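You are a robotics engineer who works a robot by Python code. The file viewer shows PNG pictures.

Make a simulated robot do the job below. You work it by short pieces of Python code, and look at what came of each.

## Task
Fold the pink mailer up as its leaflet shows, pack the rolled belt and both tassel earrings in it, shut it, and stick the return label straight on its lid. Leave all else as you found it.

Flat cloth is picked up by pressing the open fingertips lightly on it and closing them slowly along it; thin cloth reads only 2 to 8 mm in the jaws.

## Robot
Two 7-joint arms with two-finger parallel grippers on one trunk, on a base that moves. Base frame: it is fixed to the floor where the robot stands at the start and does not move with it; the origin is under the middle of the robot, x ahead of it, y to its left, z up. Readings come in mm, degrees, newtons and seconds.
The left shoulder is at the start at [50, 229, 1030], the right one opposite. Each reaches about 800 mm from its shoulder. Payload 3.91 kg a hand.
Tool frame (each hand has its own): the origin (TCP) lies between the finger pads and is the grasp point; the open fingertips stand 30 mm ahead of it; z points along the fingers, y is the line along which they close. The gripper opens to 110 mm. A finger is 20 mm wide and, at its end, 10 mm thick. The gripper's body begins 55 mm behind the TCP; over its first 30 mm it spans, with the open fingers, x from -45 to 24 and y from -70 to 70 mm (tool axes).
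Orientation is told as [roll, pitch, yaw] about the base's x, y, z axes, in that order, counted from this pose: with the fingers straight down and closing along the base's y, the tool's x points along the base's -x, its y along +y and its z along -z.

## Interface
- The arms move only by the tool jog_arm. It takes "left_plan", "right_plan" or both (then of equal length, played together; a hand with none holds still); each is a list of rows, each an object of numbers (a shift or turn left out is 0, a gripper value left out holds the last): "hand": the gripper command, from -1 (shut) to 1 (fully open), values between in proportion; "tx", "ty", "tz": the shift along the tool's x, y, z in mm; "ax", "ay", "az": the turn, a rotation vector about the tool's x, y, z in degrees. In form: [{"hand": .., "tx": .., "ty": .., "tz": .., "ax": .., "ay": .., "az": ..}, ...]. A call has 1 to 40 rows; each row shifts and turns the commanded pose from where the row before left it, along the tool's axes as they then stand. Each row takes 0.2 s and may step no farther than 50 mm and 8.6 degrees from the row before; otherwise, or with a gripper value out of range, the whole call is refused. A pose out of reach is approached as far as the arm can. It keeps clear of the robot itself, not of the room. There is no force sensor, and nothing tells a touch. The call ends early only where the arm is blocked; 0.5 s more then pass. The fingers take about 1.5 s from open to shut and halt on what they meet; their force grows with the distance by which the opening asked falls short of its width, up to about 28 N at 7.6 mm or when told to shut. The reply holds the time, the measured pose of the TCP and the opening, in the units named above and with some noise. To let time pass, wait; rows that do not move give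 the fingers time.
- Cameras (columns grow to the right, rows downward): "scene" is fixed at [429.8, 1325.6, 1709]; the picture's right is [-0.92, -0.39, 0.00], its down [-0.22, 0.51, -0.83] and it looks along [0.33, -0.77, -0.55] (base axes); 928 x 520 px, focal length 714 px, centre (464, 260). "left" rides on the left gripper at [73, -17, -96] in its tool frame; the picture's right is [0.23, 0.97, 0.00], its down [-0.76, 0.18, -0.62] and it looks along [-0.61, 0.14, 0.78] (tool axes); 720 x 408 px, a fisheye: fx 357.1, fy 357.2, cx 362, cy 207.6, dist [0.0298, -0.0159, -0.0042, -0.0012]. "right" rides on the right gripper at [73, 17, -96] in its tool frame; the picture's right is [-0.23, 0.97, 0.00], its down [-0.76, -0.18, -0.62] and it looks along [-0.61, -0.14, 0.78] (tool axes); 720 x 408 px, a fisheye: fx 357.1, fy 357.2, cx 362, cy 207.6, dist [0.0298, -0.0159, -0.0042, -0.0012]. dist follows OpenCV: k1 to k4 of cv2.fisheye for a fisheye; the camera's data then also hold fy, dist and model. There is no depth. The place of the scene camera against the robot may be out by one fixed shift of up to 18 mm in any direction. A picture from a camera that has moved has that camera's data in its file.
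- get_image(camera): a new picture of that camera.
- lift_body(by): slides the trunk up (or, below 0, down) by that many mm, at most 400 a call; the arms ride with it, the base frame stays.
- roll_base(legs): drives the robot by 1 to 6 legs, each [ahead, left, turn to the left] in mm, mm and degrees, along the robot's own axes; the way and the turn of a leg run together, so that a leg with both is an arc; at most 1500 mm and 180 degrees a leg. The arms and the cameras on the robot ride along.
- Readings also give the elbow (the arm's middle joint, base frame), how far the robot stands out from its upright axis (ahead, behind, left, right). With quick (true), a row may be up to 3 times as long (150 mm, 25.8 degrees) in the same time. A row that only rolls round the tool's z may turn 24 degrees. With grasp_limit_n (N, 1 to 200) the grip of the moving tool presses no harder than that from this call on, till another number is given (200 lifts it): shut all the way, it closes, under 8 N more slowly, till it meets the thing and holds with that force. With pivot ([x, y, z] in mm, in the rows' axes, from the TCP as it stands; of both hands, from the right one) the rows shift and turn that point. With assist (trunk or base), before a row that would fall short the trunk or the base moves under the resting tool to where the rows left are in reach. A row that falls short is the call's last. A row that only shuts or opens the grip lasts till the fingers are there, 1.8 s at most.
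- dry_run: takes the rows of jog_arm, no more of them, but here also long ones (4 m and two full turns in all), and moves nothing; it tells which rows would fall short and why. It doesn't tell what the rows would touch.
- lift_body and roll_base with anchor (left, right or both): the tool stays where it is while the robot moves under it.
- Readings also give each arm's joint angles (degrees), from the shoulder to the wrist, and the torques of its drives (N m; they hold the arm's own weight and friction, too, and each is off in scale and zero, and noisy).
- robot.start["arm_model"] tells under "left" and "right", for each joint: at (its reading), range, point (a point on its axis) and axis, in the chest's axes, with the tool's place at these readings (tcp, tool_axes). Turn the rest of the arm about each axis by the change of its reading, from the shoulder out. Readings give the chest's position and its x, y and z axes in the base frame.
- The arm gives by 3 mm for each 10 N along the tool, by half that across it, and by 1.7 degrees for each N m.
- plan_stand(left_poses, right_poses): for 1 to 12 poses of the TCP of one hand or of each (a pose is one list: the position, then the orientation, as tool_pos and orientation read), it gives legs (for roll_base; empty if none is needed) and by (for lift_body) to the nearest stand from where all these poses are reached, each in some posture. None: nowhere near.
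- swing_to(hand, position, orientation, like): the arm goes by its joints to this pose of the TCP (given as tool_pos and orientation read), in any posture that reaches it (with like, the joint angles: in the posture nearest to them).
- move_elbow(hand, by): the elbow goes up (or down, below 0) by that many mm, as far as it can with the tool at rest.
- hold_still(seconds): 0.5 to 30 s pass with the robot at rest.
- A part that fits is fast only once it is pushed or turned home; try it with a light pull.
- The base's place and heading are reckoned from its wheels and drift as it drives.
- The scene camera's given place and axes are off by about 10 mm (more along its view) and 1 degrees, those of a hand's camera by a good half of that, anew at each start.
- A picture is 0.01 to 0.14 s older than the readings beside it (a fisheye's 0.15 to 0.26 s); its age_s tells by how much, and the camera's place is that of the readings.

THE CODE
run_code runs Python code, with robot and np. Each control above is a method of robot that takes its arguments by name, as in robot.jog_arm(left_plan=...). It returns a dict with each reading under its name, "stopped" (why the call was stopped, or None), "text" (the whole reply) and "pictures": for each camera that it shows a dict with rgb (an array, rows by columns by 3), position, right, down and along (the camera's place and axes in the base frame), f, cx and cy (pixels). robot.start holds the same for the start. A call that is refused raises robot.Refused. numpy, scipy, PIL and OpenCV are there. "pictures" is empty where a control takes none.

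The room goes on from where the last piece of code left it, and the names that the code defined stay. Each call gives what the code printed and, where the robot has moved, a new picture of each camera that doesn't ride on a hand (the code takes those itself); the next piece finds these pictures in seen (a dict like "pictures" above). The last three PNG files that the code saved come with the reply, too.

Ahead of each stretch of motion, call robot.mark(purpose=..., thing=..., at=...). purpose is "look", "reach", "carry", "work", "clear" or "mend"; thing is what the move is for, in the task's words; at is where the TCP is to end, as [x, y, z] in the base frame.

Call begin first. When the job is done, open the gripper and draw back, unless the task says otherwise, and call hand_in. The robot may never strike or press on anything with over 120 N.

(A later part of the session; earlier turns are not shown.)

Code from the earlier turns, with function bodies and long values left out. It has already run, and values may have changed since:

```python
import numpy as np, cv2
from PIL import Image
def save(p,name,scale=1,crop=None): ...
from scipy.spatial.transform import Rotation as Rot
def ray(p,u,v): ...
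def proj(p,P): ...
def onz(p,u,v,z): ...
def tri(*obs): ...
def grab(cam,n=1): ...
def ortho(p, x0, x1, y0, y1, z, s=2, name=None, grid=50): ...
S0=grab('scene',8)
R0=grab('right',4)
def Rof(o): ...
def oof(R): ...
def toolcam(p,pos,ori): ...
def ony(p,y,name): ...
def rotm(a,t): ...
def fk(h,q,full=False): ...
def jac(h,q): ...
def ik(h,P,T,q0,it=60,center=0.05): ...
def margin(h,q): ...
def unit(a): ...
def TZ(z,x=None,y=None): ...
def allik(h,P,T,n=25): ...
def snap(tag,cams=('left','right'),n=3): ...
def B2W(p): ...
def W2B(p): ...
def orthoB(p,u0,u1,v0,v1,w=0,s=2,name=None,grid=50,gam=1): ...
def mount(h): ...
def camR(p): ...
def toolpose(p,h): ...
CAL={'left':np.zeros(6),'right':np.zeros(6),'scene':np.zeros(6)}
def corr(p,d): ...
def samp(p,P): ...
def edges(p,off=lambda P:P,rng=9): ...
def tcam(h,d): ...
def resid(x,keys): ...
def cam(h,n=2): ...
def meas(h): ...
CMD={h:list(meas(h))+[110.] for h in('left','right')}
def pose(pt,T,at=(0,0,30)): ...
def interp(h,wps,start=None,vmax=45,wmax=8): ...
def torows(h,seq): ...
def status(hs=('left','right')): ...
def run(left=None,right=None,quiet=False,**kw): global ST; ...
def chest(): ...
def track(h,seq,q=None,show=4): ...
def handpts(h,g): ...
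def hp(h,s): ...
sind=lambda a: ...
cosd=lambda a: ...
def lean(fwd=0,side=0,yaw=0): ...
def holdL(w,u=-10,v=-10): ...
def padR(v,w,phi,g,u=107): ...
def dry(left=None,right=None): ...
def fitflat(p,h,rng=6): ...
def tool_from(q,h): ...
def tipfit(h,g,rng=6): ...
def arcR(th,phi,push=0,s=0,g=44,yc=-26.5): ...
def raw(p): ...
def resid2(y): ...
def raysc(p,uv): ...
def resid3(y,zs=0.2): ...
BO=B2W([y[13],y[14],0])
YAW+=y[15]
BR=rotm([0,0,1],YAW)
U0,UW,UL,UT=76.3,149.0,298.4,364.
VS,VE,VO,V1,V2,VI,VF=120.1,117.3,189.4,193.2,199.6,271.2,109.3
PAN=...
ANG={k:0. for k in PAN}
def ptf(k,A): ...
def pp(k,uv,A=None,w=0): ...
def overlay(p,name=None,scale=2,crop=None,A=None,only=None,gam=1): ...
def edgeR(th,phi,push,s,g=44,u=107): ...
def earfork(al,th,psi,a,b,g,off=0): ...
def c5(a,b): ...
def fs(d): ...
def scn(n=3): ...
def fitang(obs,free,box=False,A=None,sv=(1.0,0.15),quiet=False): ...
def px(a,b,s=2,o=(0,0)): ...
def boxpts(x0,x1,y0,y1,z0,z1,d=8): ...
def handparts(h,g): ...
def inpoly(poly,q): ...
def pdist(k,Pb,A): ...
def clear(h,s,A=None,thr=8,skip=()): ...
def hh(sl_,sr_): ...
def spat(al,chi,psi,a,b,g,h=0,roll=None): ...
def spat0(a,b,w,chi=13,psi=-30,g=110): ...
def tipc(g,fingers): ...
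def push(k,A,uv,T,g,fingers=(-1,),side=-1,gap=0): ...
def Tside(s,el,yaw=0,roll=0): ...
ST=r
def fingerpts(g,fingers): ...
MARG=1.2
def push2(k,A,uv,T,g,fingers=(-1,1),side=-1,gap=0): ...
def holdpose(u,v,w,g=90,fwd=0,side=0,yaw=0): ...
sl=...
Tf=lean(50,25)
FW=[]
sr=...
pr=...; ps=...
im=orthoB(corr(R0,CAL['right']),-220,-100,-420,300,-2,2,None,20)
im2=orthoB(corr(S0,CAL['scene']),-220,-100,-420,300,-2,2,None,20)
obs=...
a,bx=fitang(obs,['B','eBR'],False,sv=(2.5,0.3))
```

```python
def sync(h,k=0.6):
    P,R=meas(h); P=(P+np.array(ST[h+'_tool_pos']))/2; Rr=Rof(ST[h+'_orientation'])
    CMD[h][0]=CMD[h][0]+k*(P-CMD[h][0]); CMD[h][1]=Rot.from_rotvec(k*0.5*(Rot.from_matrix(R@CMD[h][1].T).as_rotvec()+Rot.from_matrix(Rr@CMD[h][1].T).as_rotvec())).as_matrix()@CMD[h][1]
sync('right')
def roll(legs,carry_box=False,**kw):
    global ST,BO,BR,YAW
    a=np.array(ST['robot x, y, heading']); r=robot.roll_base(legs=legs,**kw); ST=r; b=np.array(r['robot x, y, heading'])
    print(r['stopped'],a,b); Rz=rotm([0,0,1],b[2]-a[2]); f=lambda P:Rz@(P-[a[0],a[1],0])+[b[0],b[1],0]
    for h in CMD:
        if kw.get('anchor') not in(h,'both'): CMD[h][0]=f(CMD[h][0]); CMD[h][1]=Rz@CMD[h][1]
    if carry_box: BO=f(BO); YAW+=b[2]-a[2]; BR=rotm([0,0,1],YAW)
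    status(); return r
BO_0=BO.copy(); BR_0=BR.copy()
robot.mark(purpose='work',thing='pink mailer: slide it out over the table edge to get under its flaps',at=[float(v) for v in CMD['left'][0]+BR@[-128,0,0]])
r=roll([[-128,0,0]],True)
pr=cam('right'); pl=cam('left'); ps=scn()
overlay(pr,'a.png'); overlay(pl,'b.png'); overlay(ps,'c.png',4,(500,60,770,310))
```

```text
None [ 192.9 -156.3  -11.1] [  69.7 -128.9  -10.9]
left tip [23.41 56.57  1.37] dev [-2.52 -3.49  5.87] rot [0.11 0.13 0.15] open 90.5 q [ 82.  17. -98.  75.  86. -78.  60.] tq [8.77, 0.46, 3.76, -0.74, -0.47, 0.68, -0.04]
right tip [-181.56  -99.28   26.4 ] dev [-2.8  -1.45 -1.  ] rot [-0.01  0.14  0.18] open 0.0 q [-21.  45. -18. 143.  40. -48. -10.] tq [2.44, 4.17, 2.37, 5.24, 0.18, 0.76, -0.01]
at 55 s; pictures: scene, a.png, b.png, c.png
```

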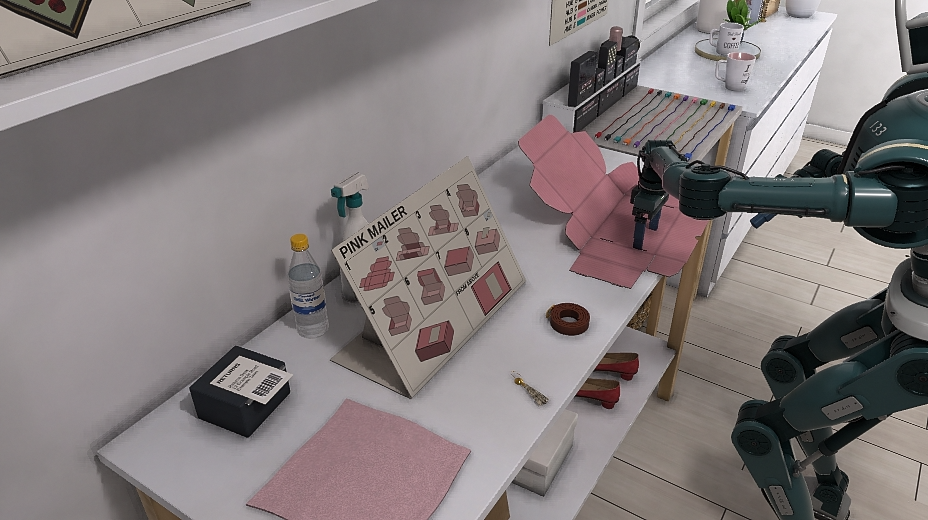

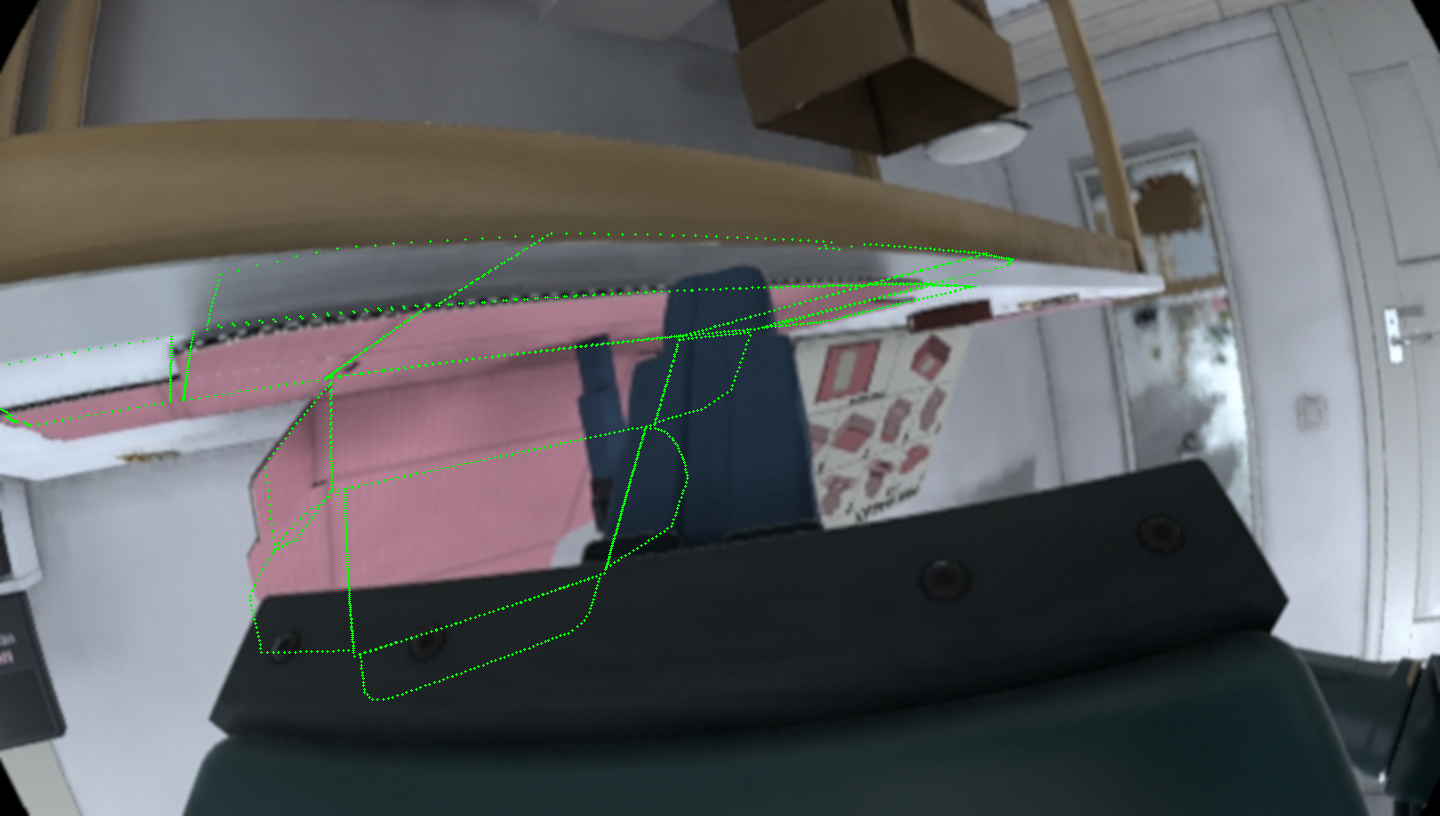

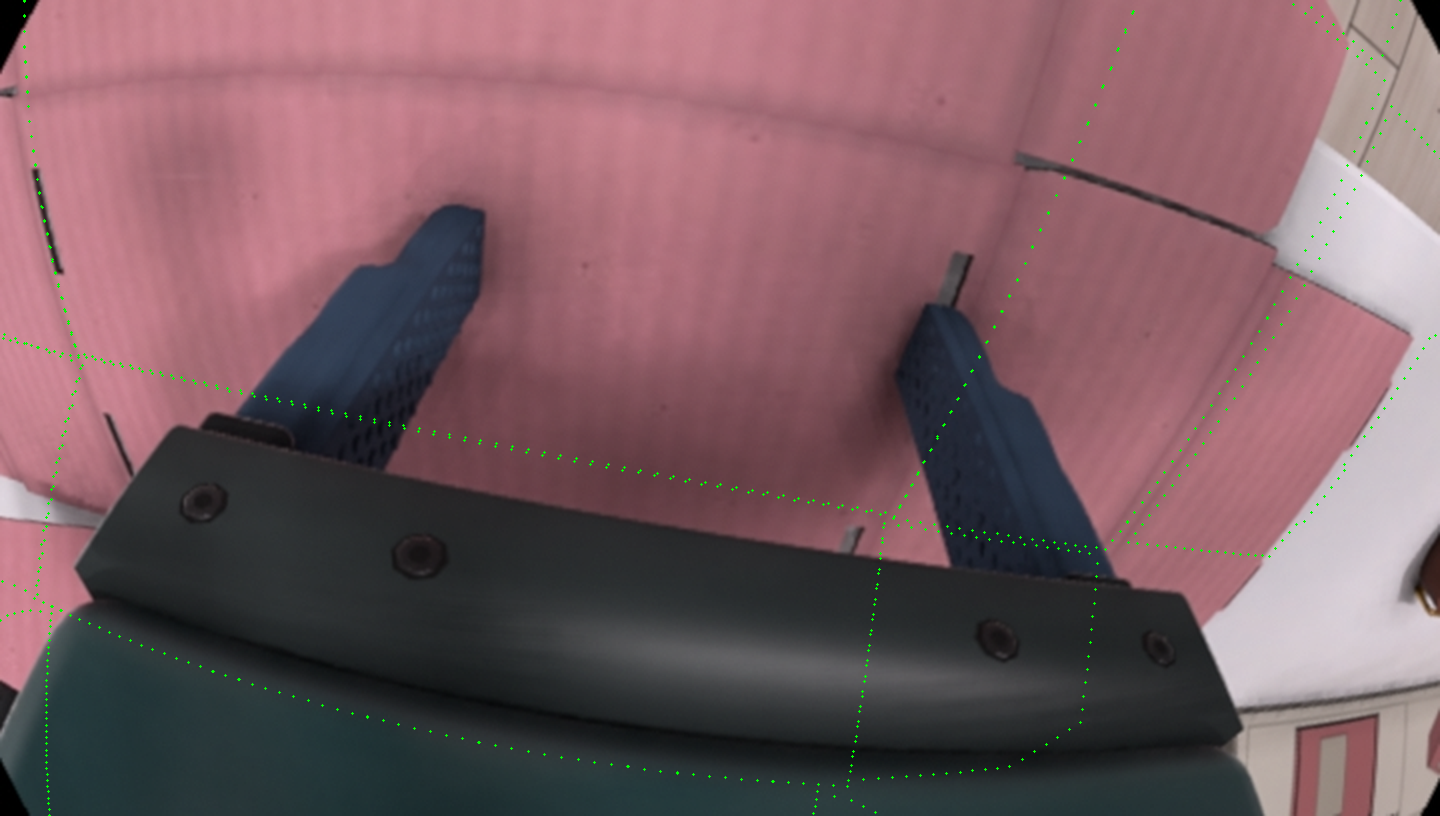

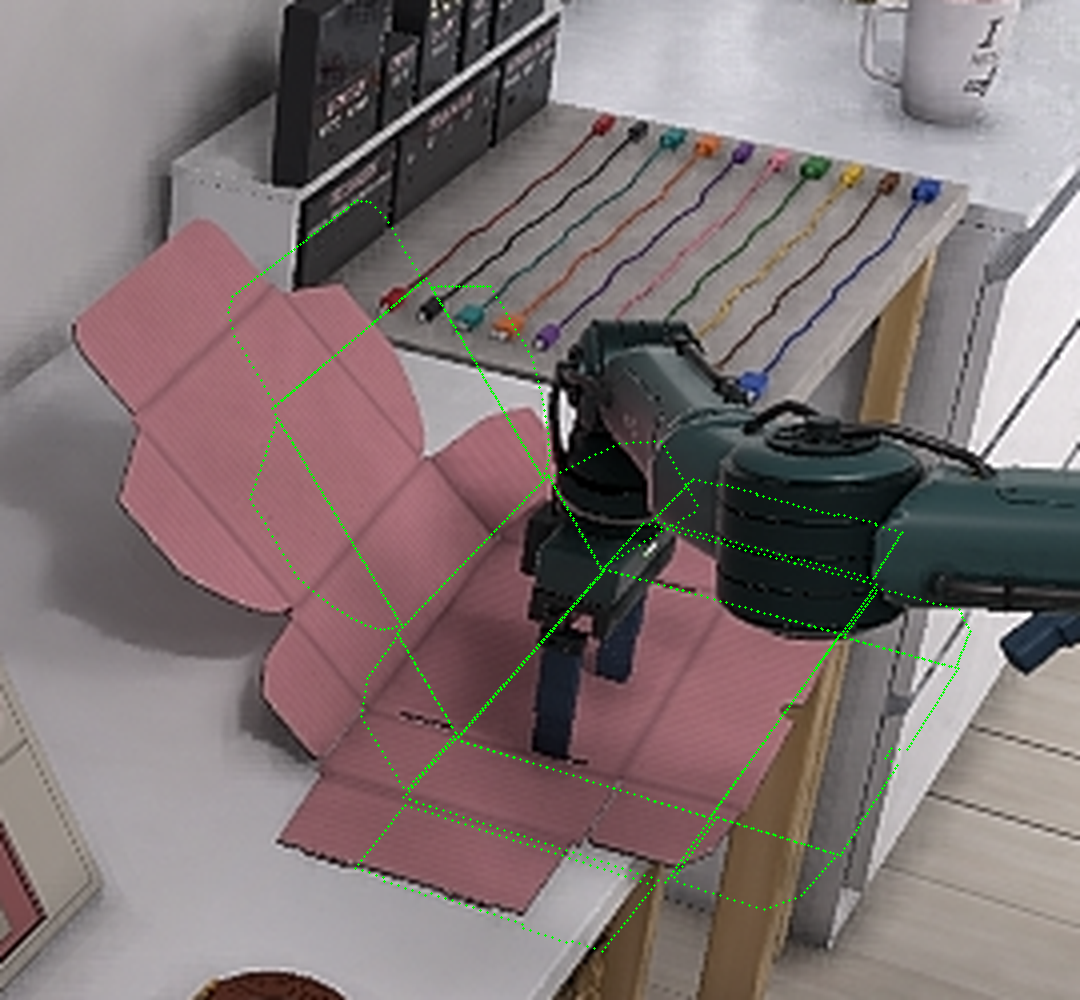

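```python
def shiftbox(bx):
    global BO,BR,YAW
    BO=B2W([bx[0],bx[1],0]); YAW+=bx[2]; BR=rotm([0,0,1],YAW); print('box',BO,round(YAW,2))
shiftbox([58,0,0])
obs=[(pl,'base',(-U0,VE),px(1017,158)),(pl,'iL',(-70.5,VI),px(1411,335)),(pl,'oL',(-77,V1),px(1277,245)),(pl,'base',(-56,113.5),px(964,254)),(pl,'base',(-56,-113.5),px(35,170)),(pl,'base',(-24,-113.5),px(60,272)),(pl,'base',(24,-113.5),px(107,414)),(pl,'base',(24,113.5),px(856,527)),(pl,'base',(-U0,-VE),px(17,92))]
a,bx=fitang(obs,[],True,sv=(0.3,0.15)); shiftbox(bx)
o5=(500,60)
obs=[(ps,'lid',(UL,VF),px(135,417,4,o5)),(ps,'lid',(UL,-VF),px(282,290,4,o5)),(ps,'B',(UW,VF),px(292,606,4,o5)),(ps,'B',(UW,-VF),px(423,456,4,o5)),(ps,'fL',(267,173.3),px(120,502,4,o5)),(ps,'fR',(267,-173.3),px(336,285,4,o5)),(ps,'iL',(70.5,VI),px(278,842,4,o5)),(ps,'iL',(-70.5,VI),px(522,914,4,o5)),(ps,'base',(U0,VE),px(365,706,4,o5))]
a,bx=fitang(obs,['B','lid'],False,sv=(3,0.05)); ANG.update(a)
overlay(pr,'a.png'); overlay(pl,'b.png'); overlay(ps,'c.png',4,(500,60,770,310))
print('edge',W2B(onz(pl,*px(1318,138),798.5)),W2B(onz(pl,*px(1440,230),798.5)), W2B(BO_0+BR_0@[-181,0,0]))
```

```text
box [ 610.1  -232.35  800.4 ] -10.52
{} box [ 6.8  -3.18  3.92] [0.62 0.7  0.21] 
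res [-1.8  2.7  1.9  0.1  0.3  2.1  0.2 -1.7 -0.2 -1.6 -0.2  1.1 -0.4 -1.1
  1.1 -2.  -0.5  1.6]
box [ 616.21 -236.71  800.4 ] -6.6
{'B': (44.3, 2.4), 'lid': (-2.7, 3.5)} box [ 0.01 -0.   -0.01] [0.3 0.3 0.1] 
res [-0.6  0.  -2.2 -1.5  1.1  0.5 -0.2  0.9  0.4  0.1  1.1  0.1 -0.4 -0.4
  0.2 -0.4  0.1  0.6]
edge [-105.98  192.24   -1.9 ] [-102.89  258.89   -1.9 ] [-119.57    5.83    0.  ]
at 55 s; pictures: a.png, b.png, c.png
```

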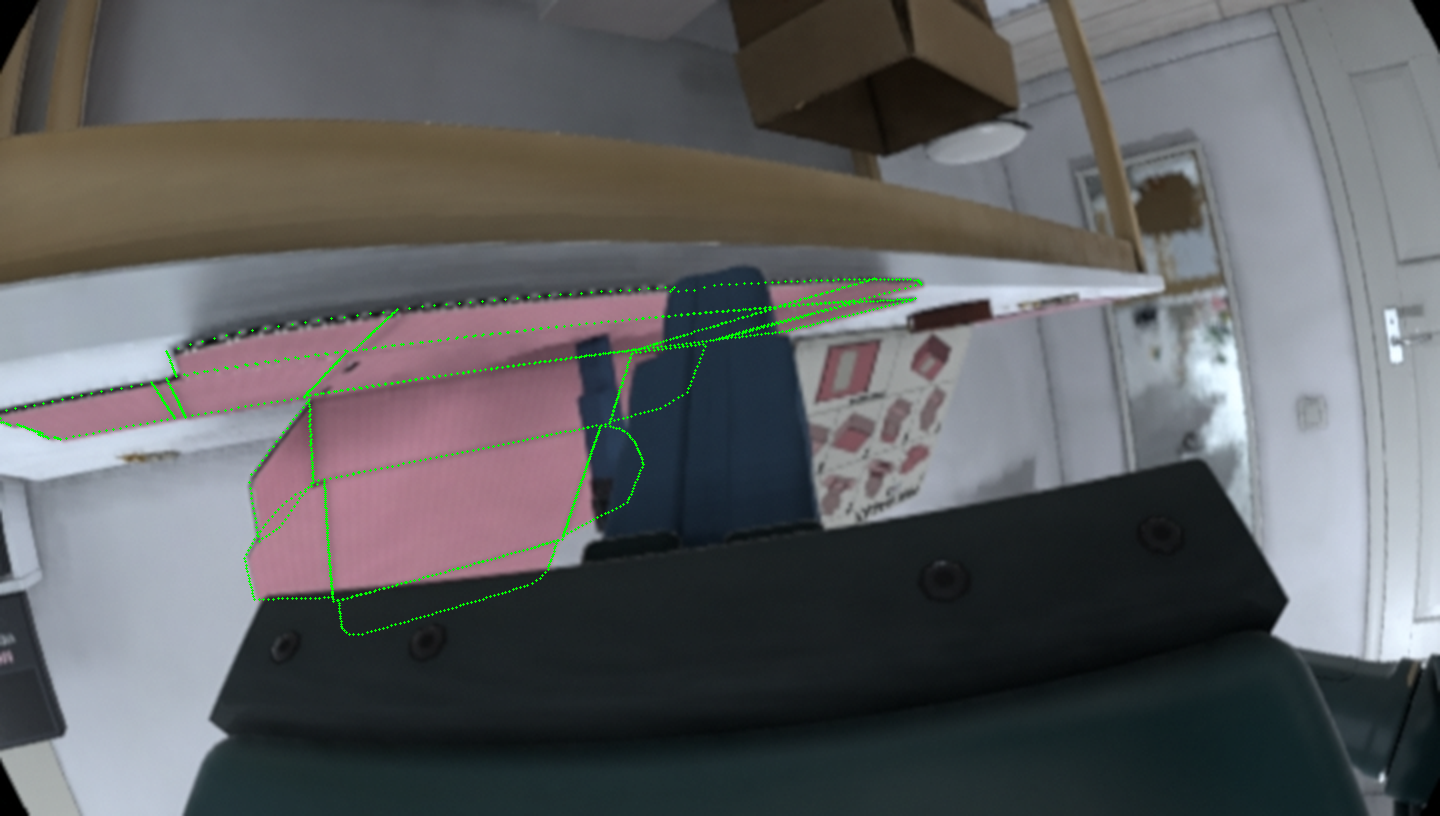

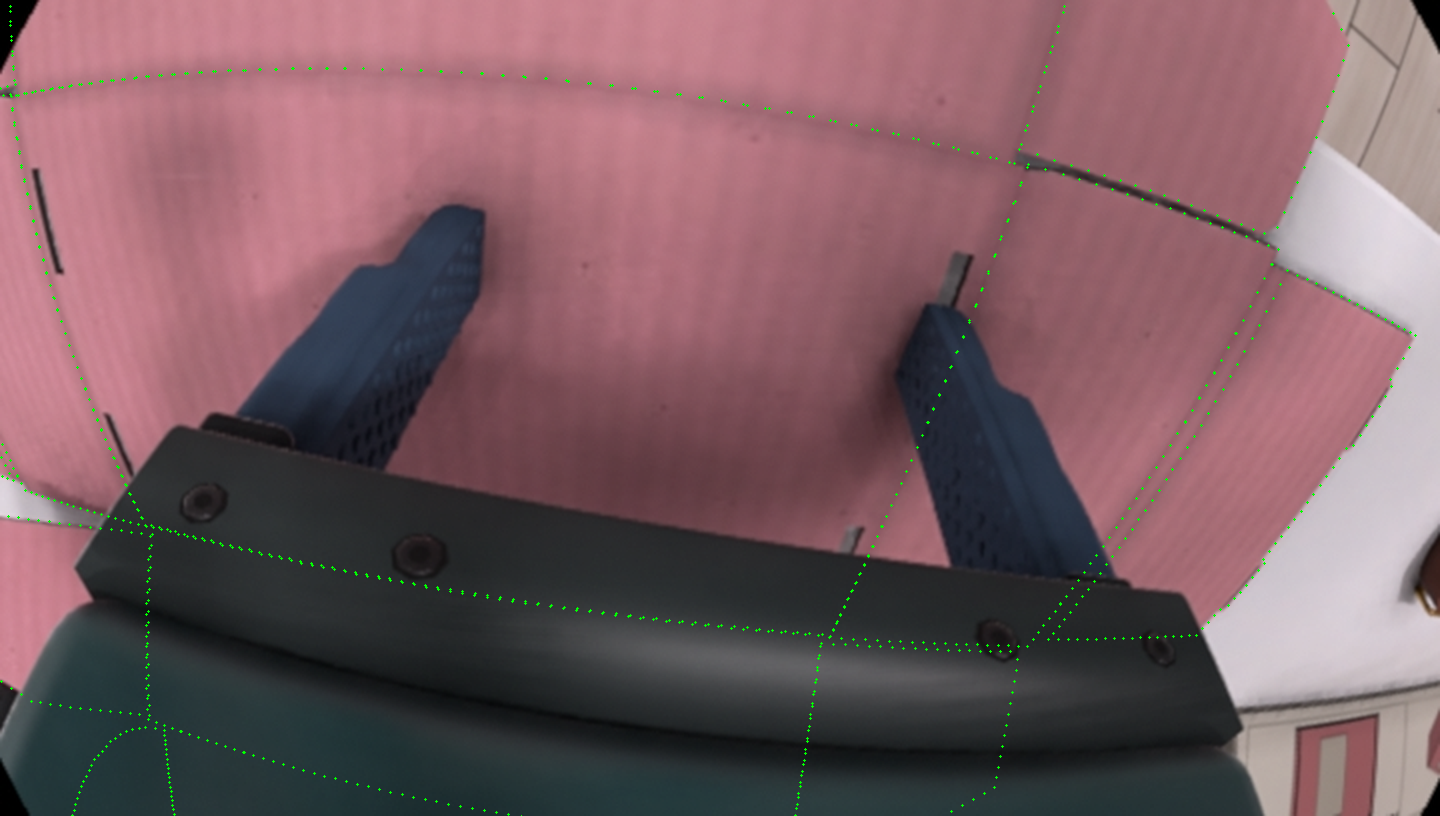

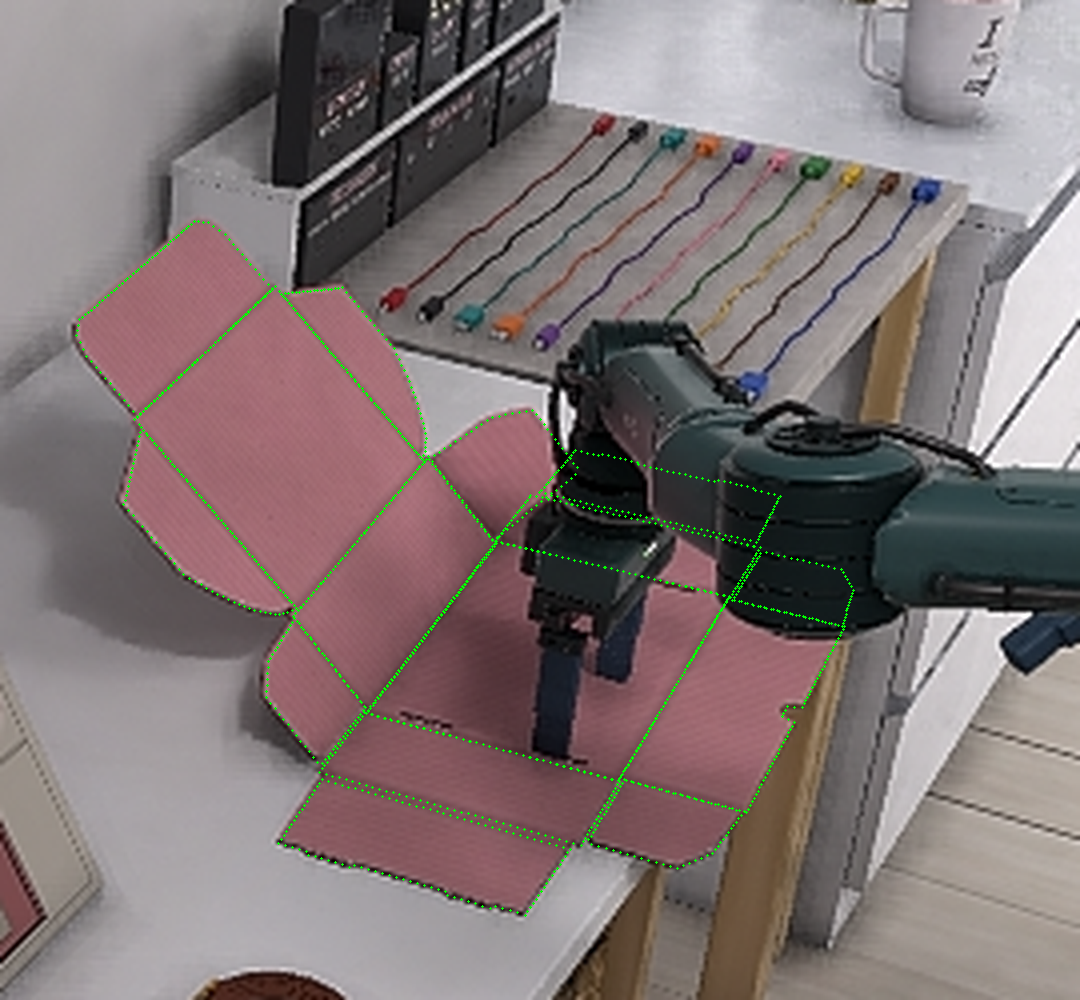

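```python
TE_P=BO_0+BR_0@[-182,0,0]; TE_N=BR_0[:,0].copy()
def tabdist(Pw):
    a=-(Pw-TE_P)@TE_N; z=Pw[:,2]-(BO[2]-2)
    return np.where((a>0)&(z>0),np.hypot(a,z),np.maximum(a,z)).min()
def clear(h,s,A=None,thr=8,skip=()):
    A=ANG if A is None else {**ANG,**A}; out=[]
    for n,pts in handparts(h,s[2]).items():
        Pw=s[0]+pts@s[1].T; Pb=W2B(Pw); d=tabdist(Pw)
        if d<thr: out.append(f'{n}/table {d:.0f}')
        for k in PAN:
            if k in skip: continue
            d=pdist(k,Pb,A)
            if d<thr: out.append(f'{n}/{k} {d:.0f}')
    return ', '.join(out)
sync('right',0.8); P,R=meas('left'); CMD['left'][0][:2]=CMD['left'][0][:2]+0.6*(P-CMD['left'][0])[:2]
sl=interp('left',[holdpose(-36,58,10,90,0,0,-4)+(1,),holdpose(20,58,12,90)+(3,),holdpose(26,58,3,90)+(1,),holdpose(26,58,-5,90)+(2,)])
FW=[]
for th,r_,el,yaw,gap in[(0,68,32,-50,3),(12,66,32,-50,0),(28,63,34,-48,0),(45,60,37,-46,0),(62,58,38,-46,0),(80,56,42,-46,0),(100,55,48,-44,0),(120,55,54,-40,0),(140,55,60,-36,0),(158,55,64,-32,0),(170,55,66,-30,0),(177,55,66,-30,0)]:
    s=push2('F',{'F':th},(-U0-r_,-65),Tside(-1,el,yaw),0,gap=gap); FW.append(s); print(th,W2B(s[0]+s[1]@[0,0,30]),clear('right',s,{'F':th}),hh(sl[-1],s))
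p0=W2B(FW[0][0]+FW[0][1]@[0,0,30])
sr=interp('right',[(*pose([-195,-85,-5],Tside(-1,33,-48)),0,3),(*pose(p0+[-24,-6,-3],Tside(-1,32,-50)),0,2),FW[0]+(2,)])
print([clear('right',s) for s in sr]); track('right',sr+FW,show=3); dry(sl,sr+interp('right',FW[1:],start=sr[-1]))
```

```text
0 [-144.3   -65.    -25.94] f-/table 8, f-/F 0, f+/F 6 167
12 [-145.05  -65.     -6.78] f-/F 1, f+/F 5 153
28 [-140.42  -65.     12.8 ] f-/F 1, f+/F 5 137
45 [-130.02  -65.     30.34] f-/F 1, f+/F 6 121
62 [-116.68  -65.     43.42] f-/F 0, f+/F 6 107
80 [-99.19 -65.    52.03] f-/F -1, f+/F 6 95
100 [-77.7 -65.   55.3] f-/F -1, f+/F 6 89
120 [-55.79 -65.    50.87] f-/F -1, f+/F 6 73
140 [-37.98 -65.    39.1 ] f-/F -1, f+/F 4 68
158 [-27.68 -65.    25.69] f-/F -0, f+/F 3 60
170 [-23.21 -65.    14.85] f-/F 0, f+/F 2 52
177 [-21.7  -65.     8.19] f-/table 6, f-/base 4, f-/F 1, f+/table 6, f+/base 4, f+/F 1 51
['', '', '', '', '', '', 'f-/table 8, f-/F 0, f+/F 6']
0 [-13.  52. -27. 139.  34. -40.   2.] err 0.0 marg 5
3 [  2.  51. -44. 128.  20. -32.  19.] err 0.0 marg 16
6 [ 10.  47. -48. 121.  21. -33.  19.] err 0.0 marg 23
9 [ 16.  49. -49. 126.  29. -40.  18.] err 0.0 marg 18
12 [ 34.  46. -51. 122.  46. -55.  13.] err 0.0 marg 22
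15 [ 56.  35. -62.  97.  66. -70.  -5.] err 0.0 marg 45
18 [ 58.  29. -64.  86.  68. -73. -16.] err 0.0 marg 42
every row is in reach
at 55 s; pictures: scene
```

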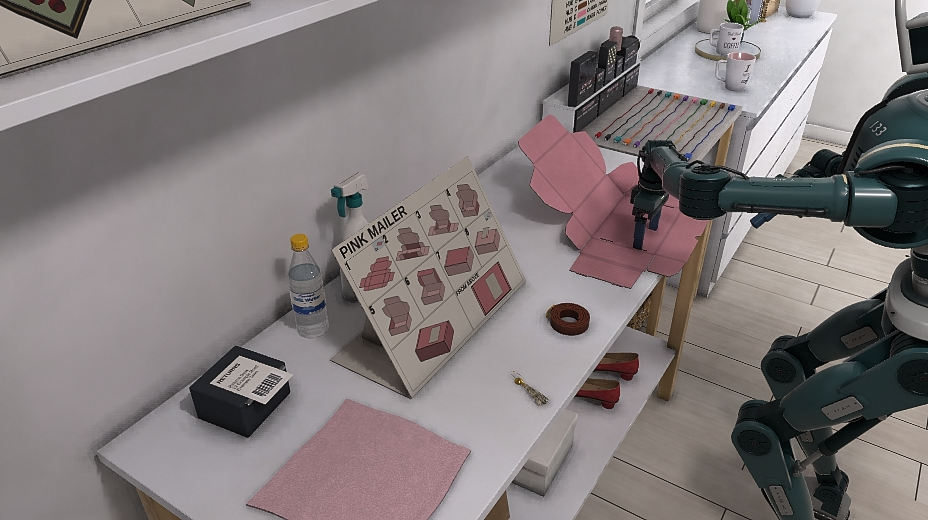

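```python
seq=sr+[sr[-1]]*max(0,len(sl)-len(sr))+interp('right',FW[1:],start=sr[-1])
robot.mark(purpose='work',thing='pink mailer: fold up the front wall',at=[float(v) for v in seq[-1][0]])
r=run(sl,seq)
pr=cam('right'); pl=cam('left'); ps=scn(); ANG['F']=175
overlay(pr,'a.png'); overlay(pl,'b.png')
```

```text
TEXT: ["left joints allow a turn about the tool's z of: [220.0, -120.0]", "right joints allow a turn about the tool's z of: [230.0, -160.0]"]
t 59.2
left tip [23.88 58.96  1.68] dev [-2.18  1.09  6.68] rot [-0.26 -0.12  0.33] open 89.7 q [ 81.   8. -95.  52.  87. -79.  49.] tq [12.36, -0.67, 4.59, 1.84, 0.67, -0.16, -0.03]
right tip [-22.42 -66.62   8.39] dev [-0.79 -1.66  0.17] rot [ 0.09 -0.12 -0.02] open 0.0 q [ 44.  19. -40.  86.  52. -87. -24.] tq [12.06, -0.57, 3.63, 4.14, 0.4, 0.98, -0.09]
at 59 s; pictures: scene, a.png, b.png
```

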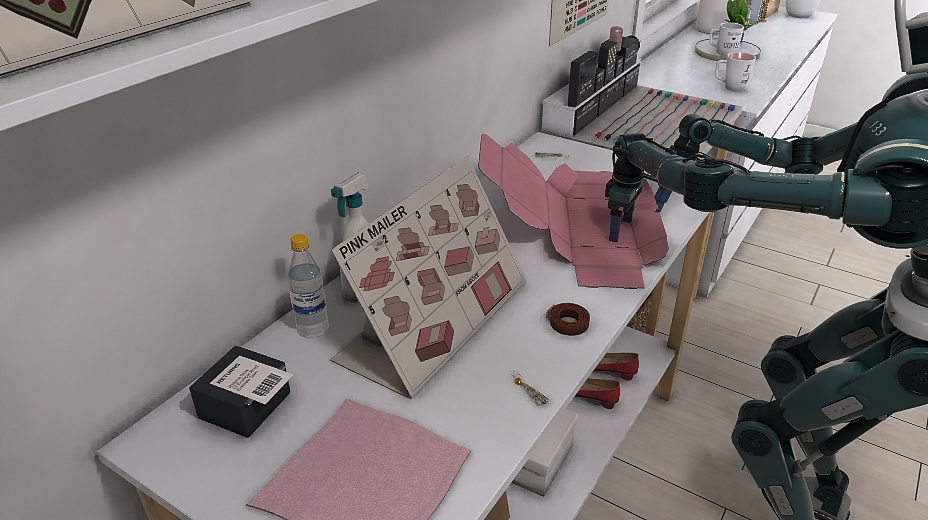

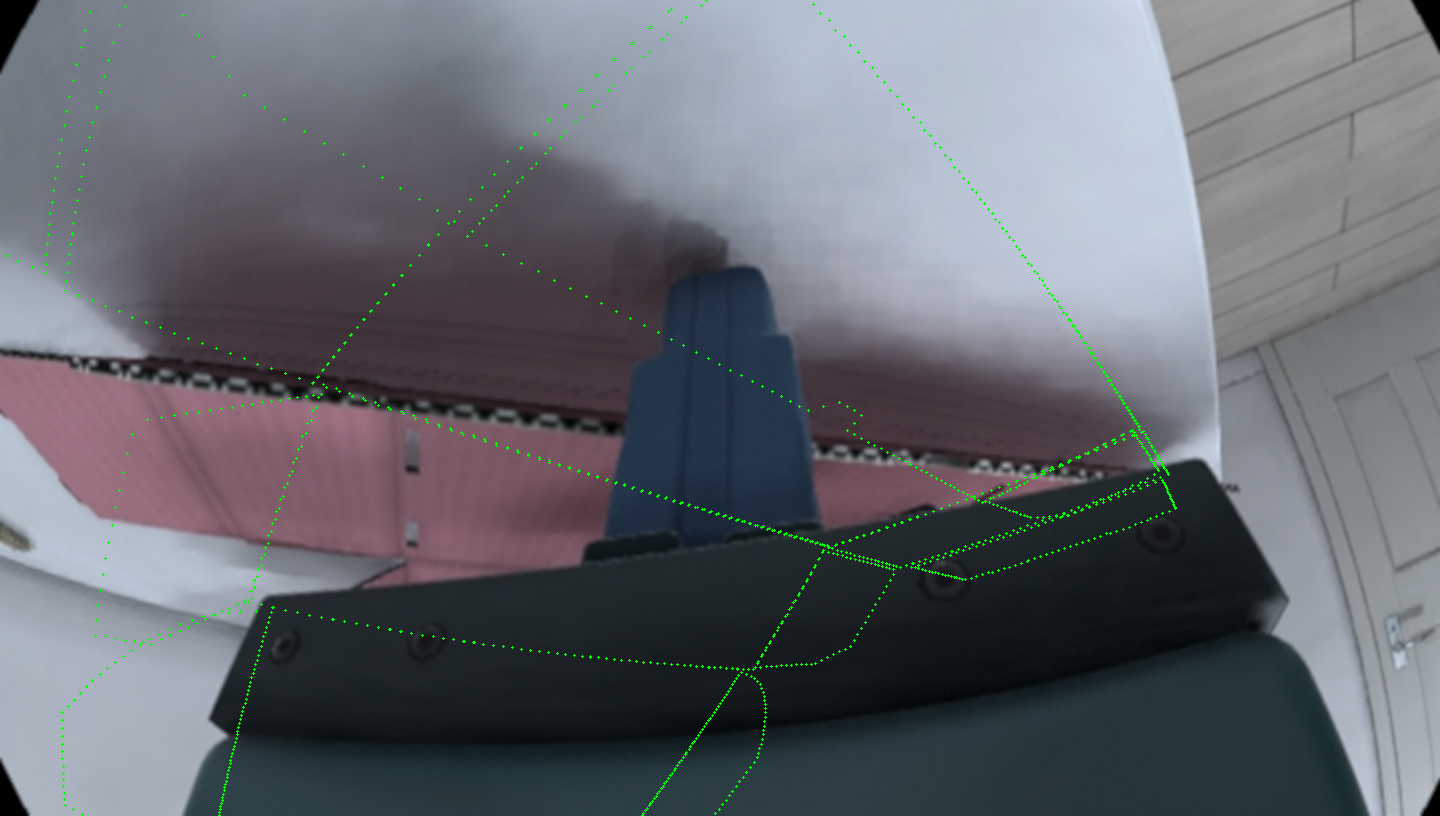

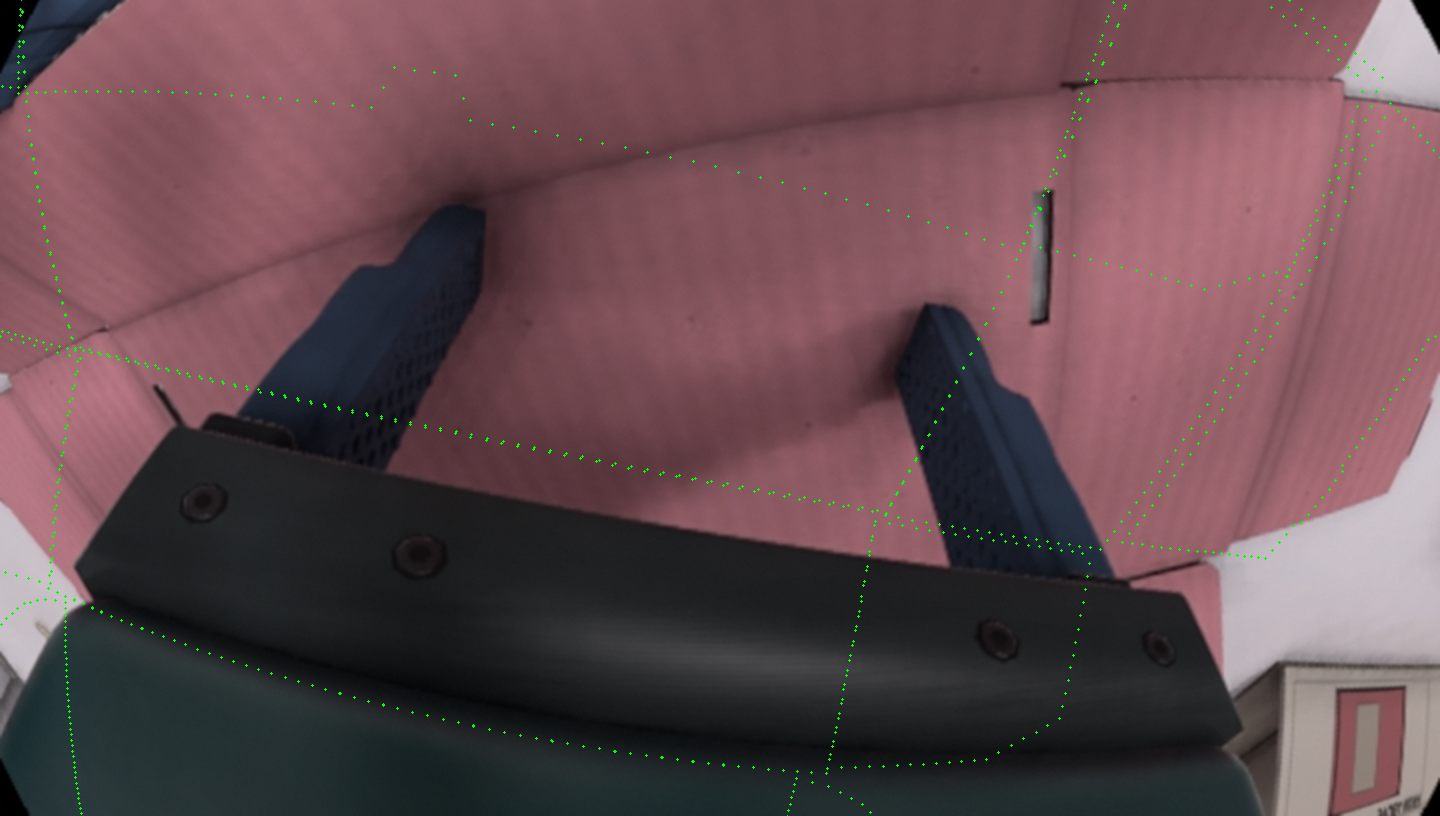

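```python
Ra=rotm([0,0,1],25); shiftbox([70,10,25]); ANG['F']=55
obs=[(pl,'base',(-U0,VE),px(1063,86)),(pl,'oL',(-77,V1),px(1342,82)),(pl,'base',(-56,113.5),px(1043,191)),(pl,'base',(-24,113.5),px(1039,324)),(pl,'base',(-56,-113.5),px(158,387)),(pl,'base',(-U0,-VE),px(105,328)),(pl,'iL',(70.5,VI),px(1390,492)),(pl,'oL',(77,V1),px(1228,556))]
a,bx=fitang(obs,[],True,sv=(0.3,0.15)); shiftbox(bx)
a,bx=fitang(obs,[],True,sv=(0.3,0.15)); shiftbox(bx)
overlay(pr,'a.png'); overlay(pl,'b.png'); overlay(ps,'c.png',4,(460,100,730,320))
```

```text
box [ 686.89 -234.82  800.4 ] 18.4
{} box [24.95 22.24  0.54] [0.68 0.66 0.2 ] 
res [-2.1  1.8  1.5  0.1 -0.2 -0.6  0.2  0.5 -0.9 -1.6  4.1  0.1  0.1 -0.1
  0.2 -2.7]
box [ 703.55 -205.85  800.4 ] 18.95
{} box [0.01 0.01 0.  ] [0.68 0.66 0.2 ] 
res [-2.1  1.8  1.5  0.1 -0.2 -0.6  0.2  0.5 -0.9 -1.5  4.1  0.1  0.1 -0.1
  0.2 -2.7]
box [ 703.56 -205.83  800.4 ] 18.95
at 59 s; pictures: a.png, b.png, c.png
```

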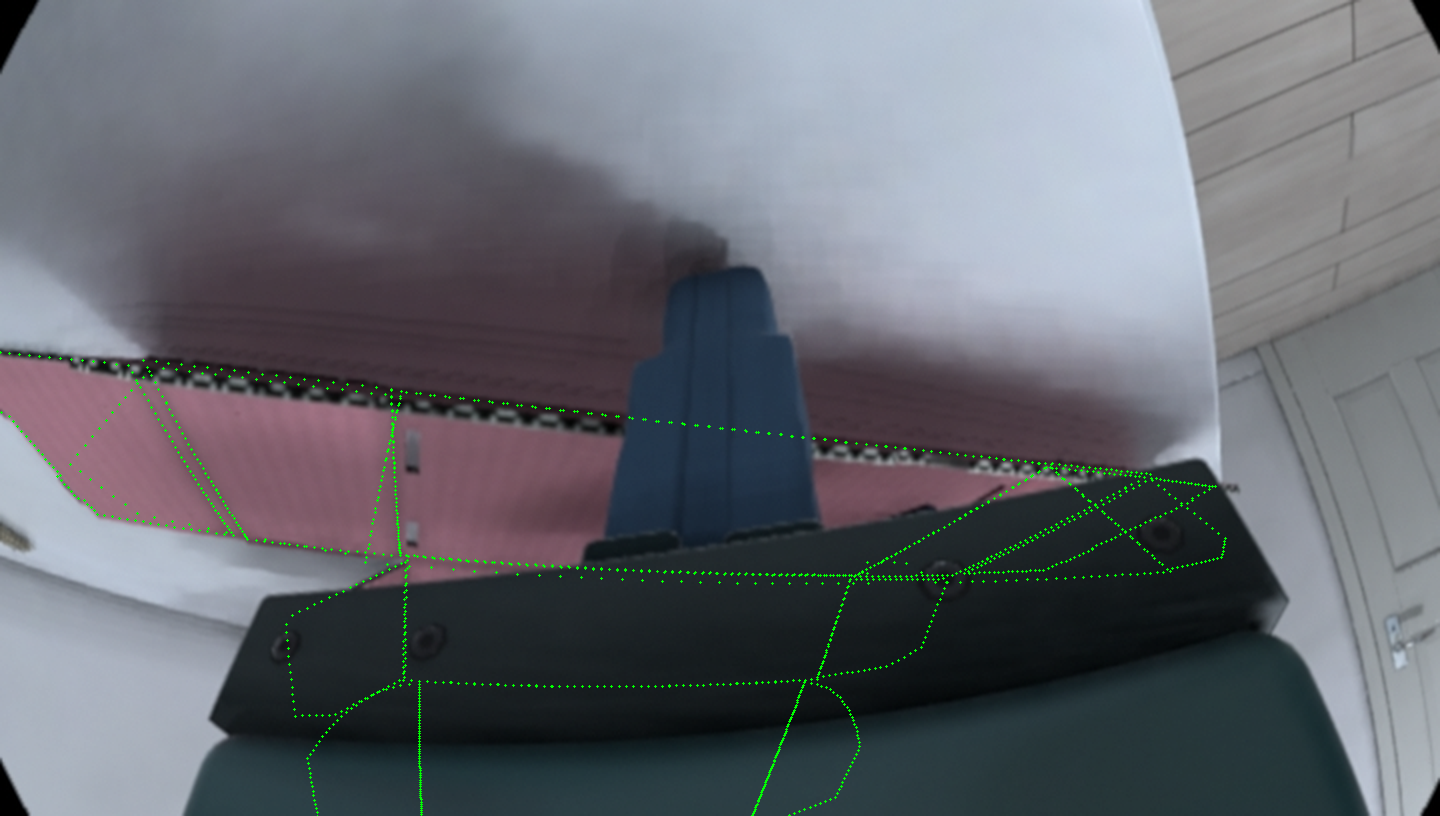

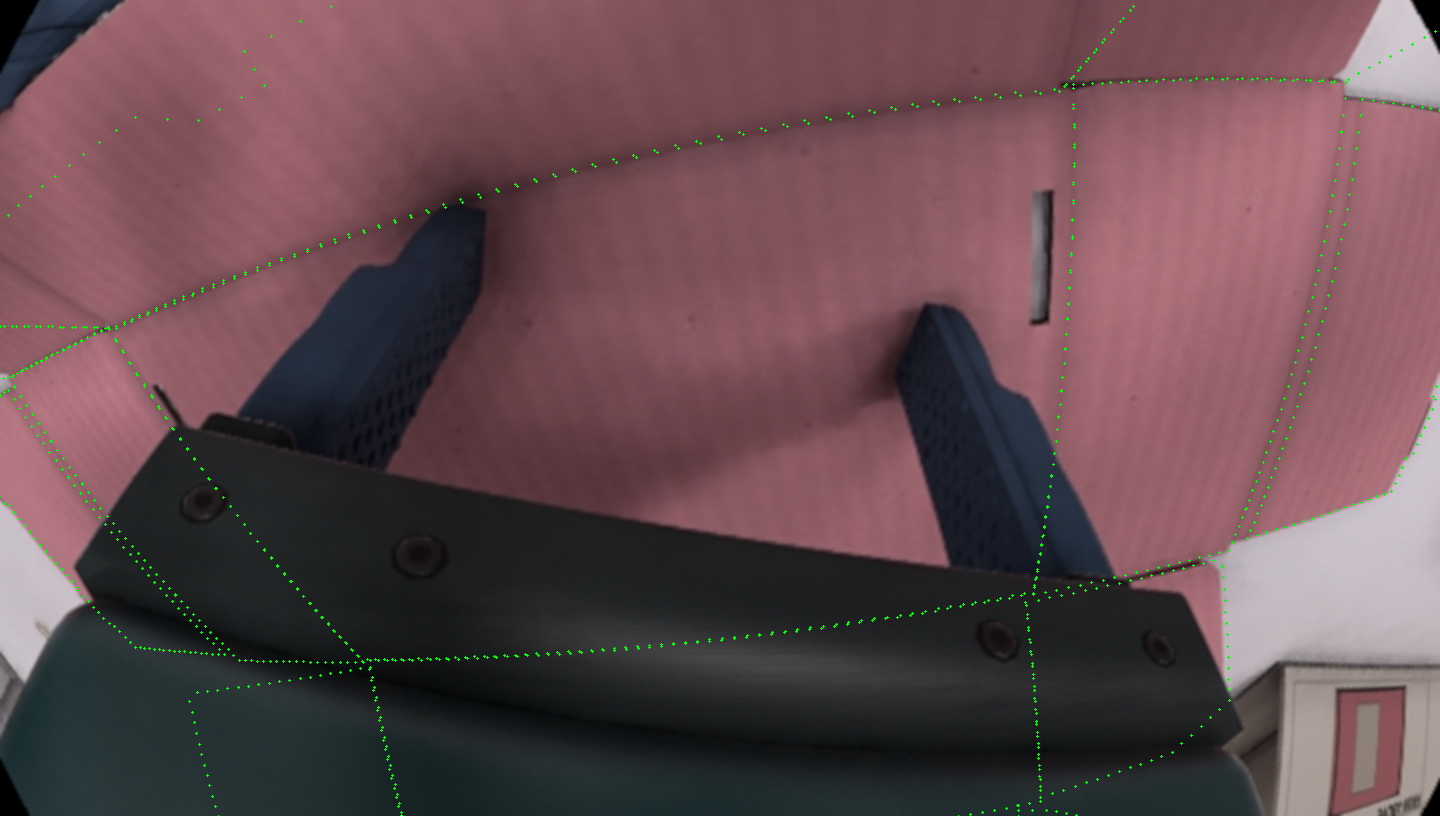

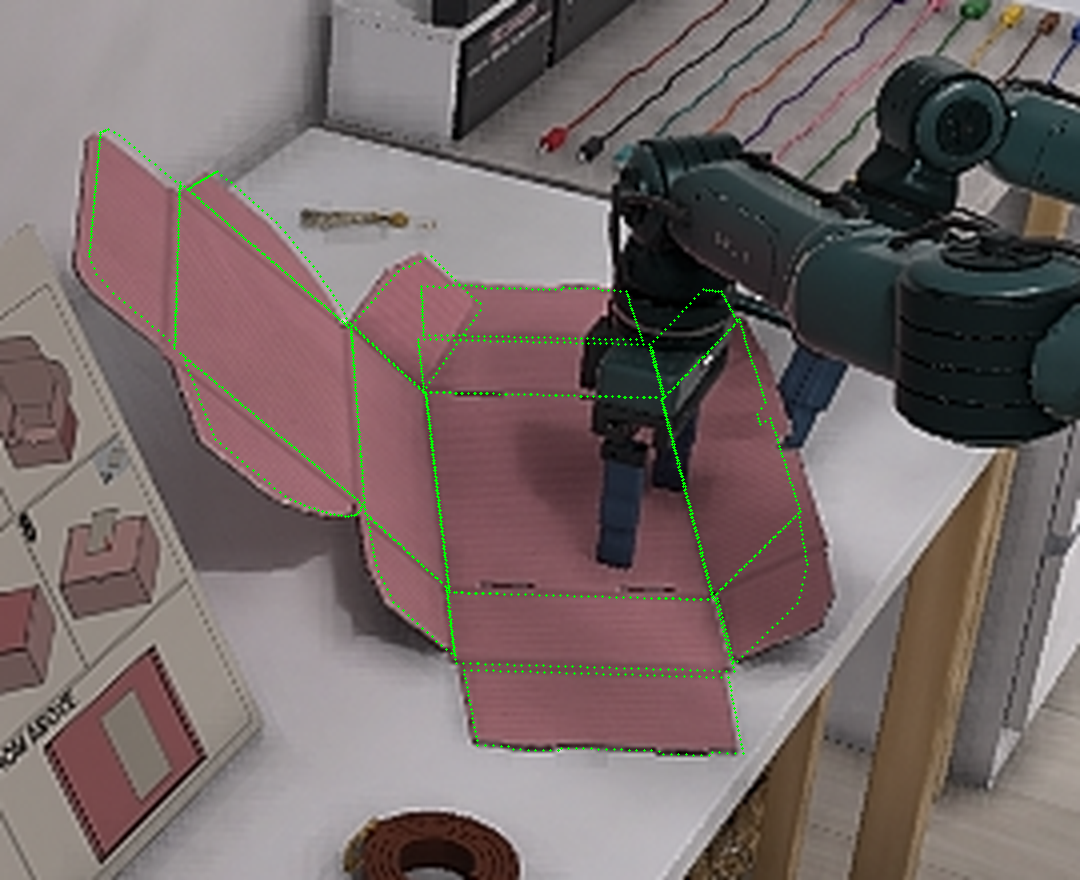

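```python
o6=(460,100); ANG['F']=33
obs=[(ps,'lid',(UL,VF),px(169,345,4,o6)),(ps,'lid',(UL,-VF),px(173,186,4,o6)),(ps,'B',(UW,VF),px(358,510,4,o6)),(ps,'B',(UW,-VF),px(346,325,4,o6)),(ps,'eFL',(-130,VO),px(822,628,4,o6)),(ps,'F',(-UW,VE),px(828,540,4,o6)),(ps,'iL',(70.5,VI),px(474,742,4,o6)),(ps,'iL',(-70.5,VI),px(737,752,4,o6)),(ps,'iR',(70.5,-VI),px(422,287,4,o6)),
     (pr,'F',(-UW,-VE),px(386,406)),(pr,'F',(-UW,0),px(945,463))]
a,bx=fitang(obs[:-2],['B','lid','F'],False,sv=(3,0.05)); ANG.update(a)
for f in(30,33,36,39): print(f,clear('right',CMD['right'],{'F':f}),proj(pr,B2W(pp('F',[(-UW,-VE),(-UW,-10),(-UW,10)],{**ANG,'F':f}))).ravel()*2)
print(W2B(CMD['right'][0]+CMD['right'][1]@[0,0,30]), W2B(CMD['left'][0]+CMD['left'][1]@[0,-50,30]))
```

```text
{'B': (42.2, 2.0), 'lid': (-0.6, 2.8), 'F': (31.6, 2.4)} box [ 0.01 -0.   -0.02] [0.3 0.3 0.1] 
res [-0.1  1.2  0.4 -0.6  0.1 -0.8 -0.1  1.2 -0.8 -0.5  0.1  0.6  0.2  0.3
  0.8 -0.1 -0.7 -0.6]
30 f-/table 6, f-/F -1, f+/table 6, f+/F 1 [373.7  394.95 903.71 453.34 971.   460.28]
33 f-/table 6, f-/F 0, f+/table 6, f+/F 4 [371.43 417.18 901.21 470.57 968.59 476.39]
36 f-/table 6, f-/F 0, f+/table 6, f+/F 7 [369.49 439.15 898.12 487.55 965.57 492.28]
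39 f-/table 6, f-/F 3, f+/table 6 [367.91 460.66 894.48 504.18 961.95 507.85]
[-140.25  -50.13    8.19] [-65.74  -4.84  -5.  ]
at 59 s; pictures: none, as the robot has not moved
```

```python
def wallfork(th,psi,r,v,g,off=0):
    e=np.array([-cosd(th),0,sind(th)]); n=np.array([sind(th),0,cosd(th)]); vh=np.array([0,1.,0])
    T=TZ(-e*cosd(psi)+vh*sind(psi),x=-vh*cosd(psi)-e*sind(psi))
    return (*pose(np.array([-U0,v,-0.8])+e*r+n*off,T),g)
sync('right',0.5)
pre=wallfork(33,15,90,-50,22,0)
mid=(CMD['right'][0]+BR@[-22,-2,16],CMD['right'][1]@Rot.from_rotvec(0.15*Rot.from_matrix(CMD['right'][1].T@pre[1]).as_rotvec()).as_matrix(),0)
seq=interp('right',[mid+(2,),pre]); print(len(seq),[clear('right',s) for s in seq]); track('right',seq+[wallfork(32,15,44,-38,20)])
robot.mark(purpose='mend',thing='pink mailer: grip the front wall to draw the blank back',at=[float(v) for v in wallfork(32,15,44,-38,20)[0]])
if dry(right=seq):
    r=run(right=seq); pr=cam('right'); overlay(pr,'a.png')
```

```text
10 ['f-/F 5', '', 'f-/F 7', 'f-/F 5', 'f-/F 6', 'f-/F 7', '', '', '', '']
0 [ 52.  30. -56.  92.  62. -76. -20.] err 0.0 marg 39
4 [ 49.  39. -60. 105.  53. -60. -36.] err 0.0 marg 39
8 [ 41.  44. -58. 108.  48. -41. -63.] err 0.0 marg 36
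10 [ 44.  39. -64.  98.  47. -30. -72.] err 0.0 marg 46
every row is in reach
TEXT: ["right joints allow a turn about the tool's z of: [180.0, -230.0]"]
t 61.6
right tip [-150.95  -51.1    48.22] dev [ 0.85 -1.06  0.06] rot [-0.37  0.    0.16] open 22.3 q [ 31.  40. -45. 108.  51. -42. -82.] tq [9.71, 2.66, 4.84, 3.9, 0.06, 0.91, -0.02]
at 62 s; pictures: scene, a.png
```

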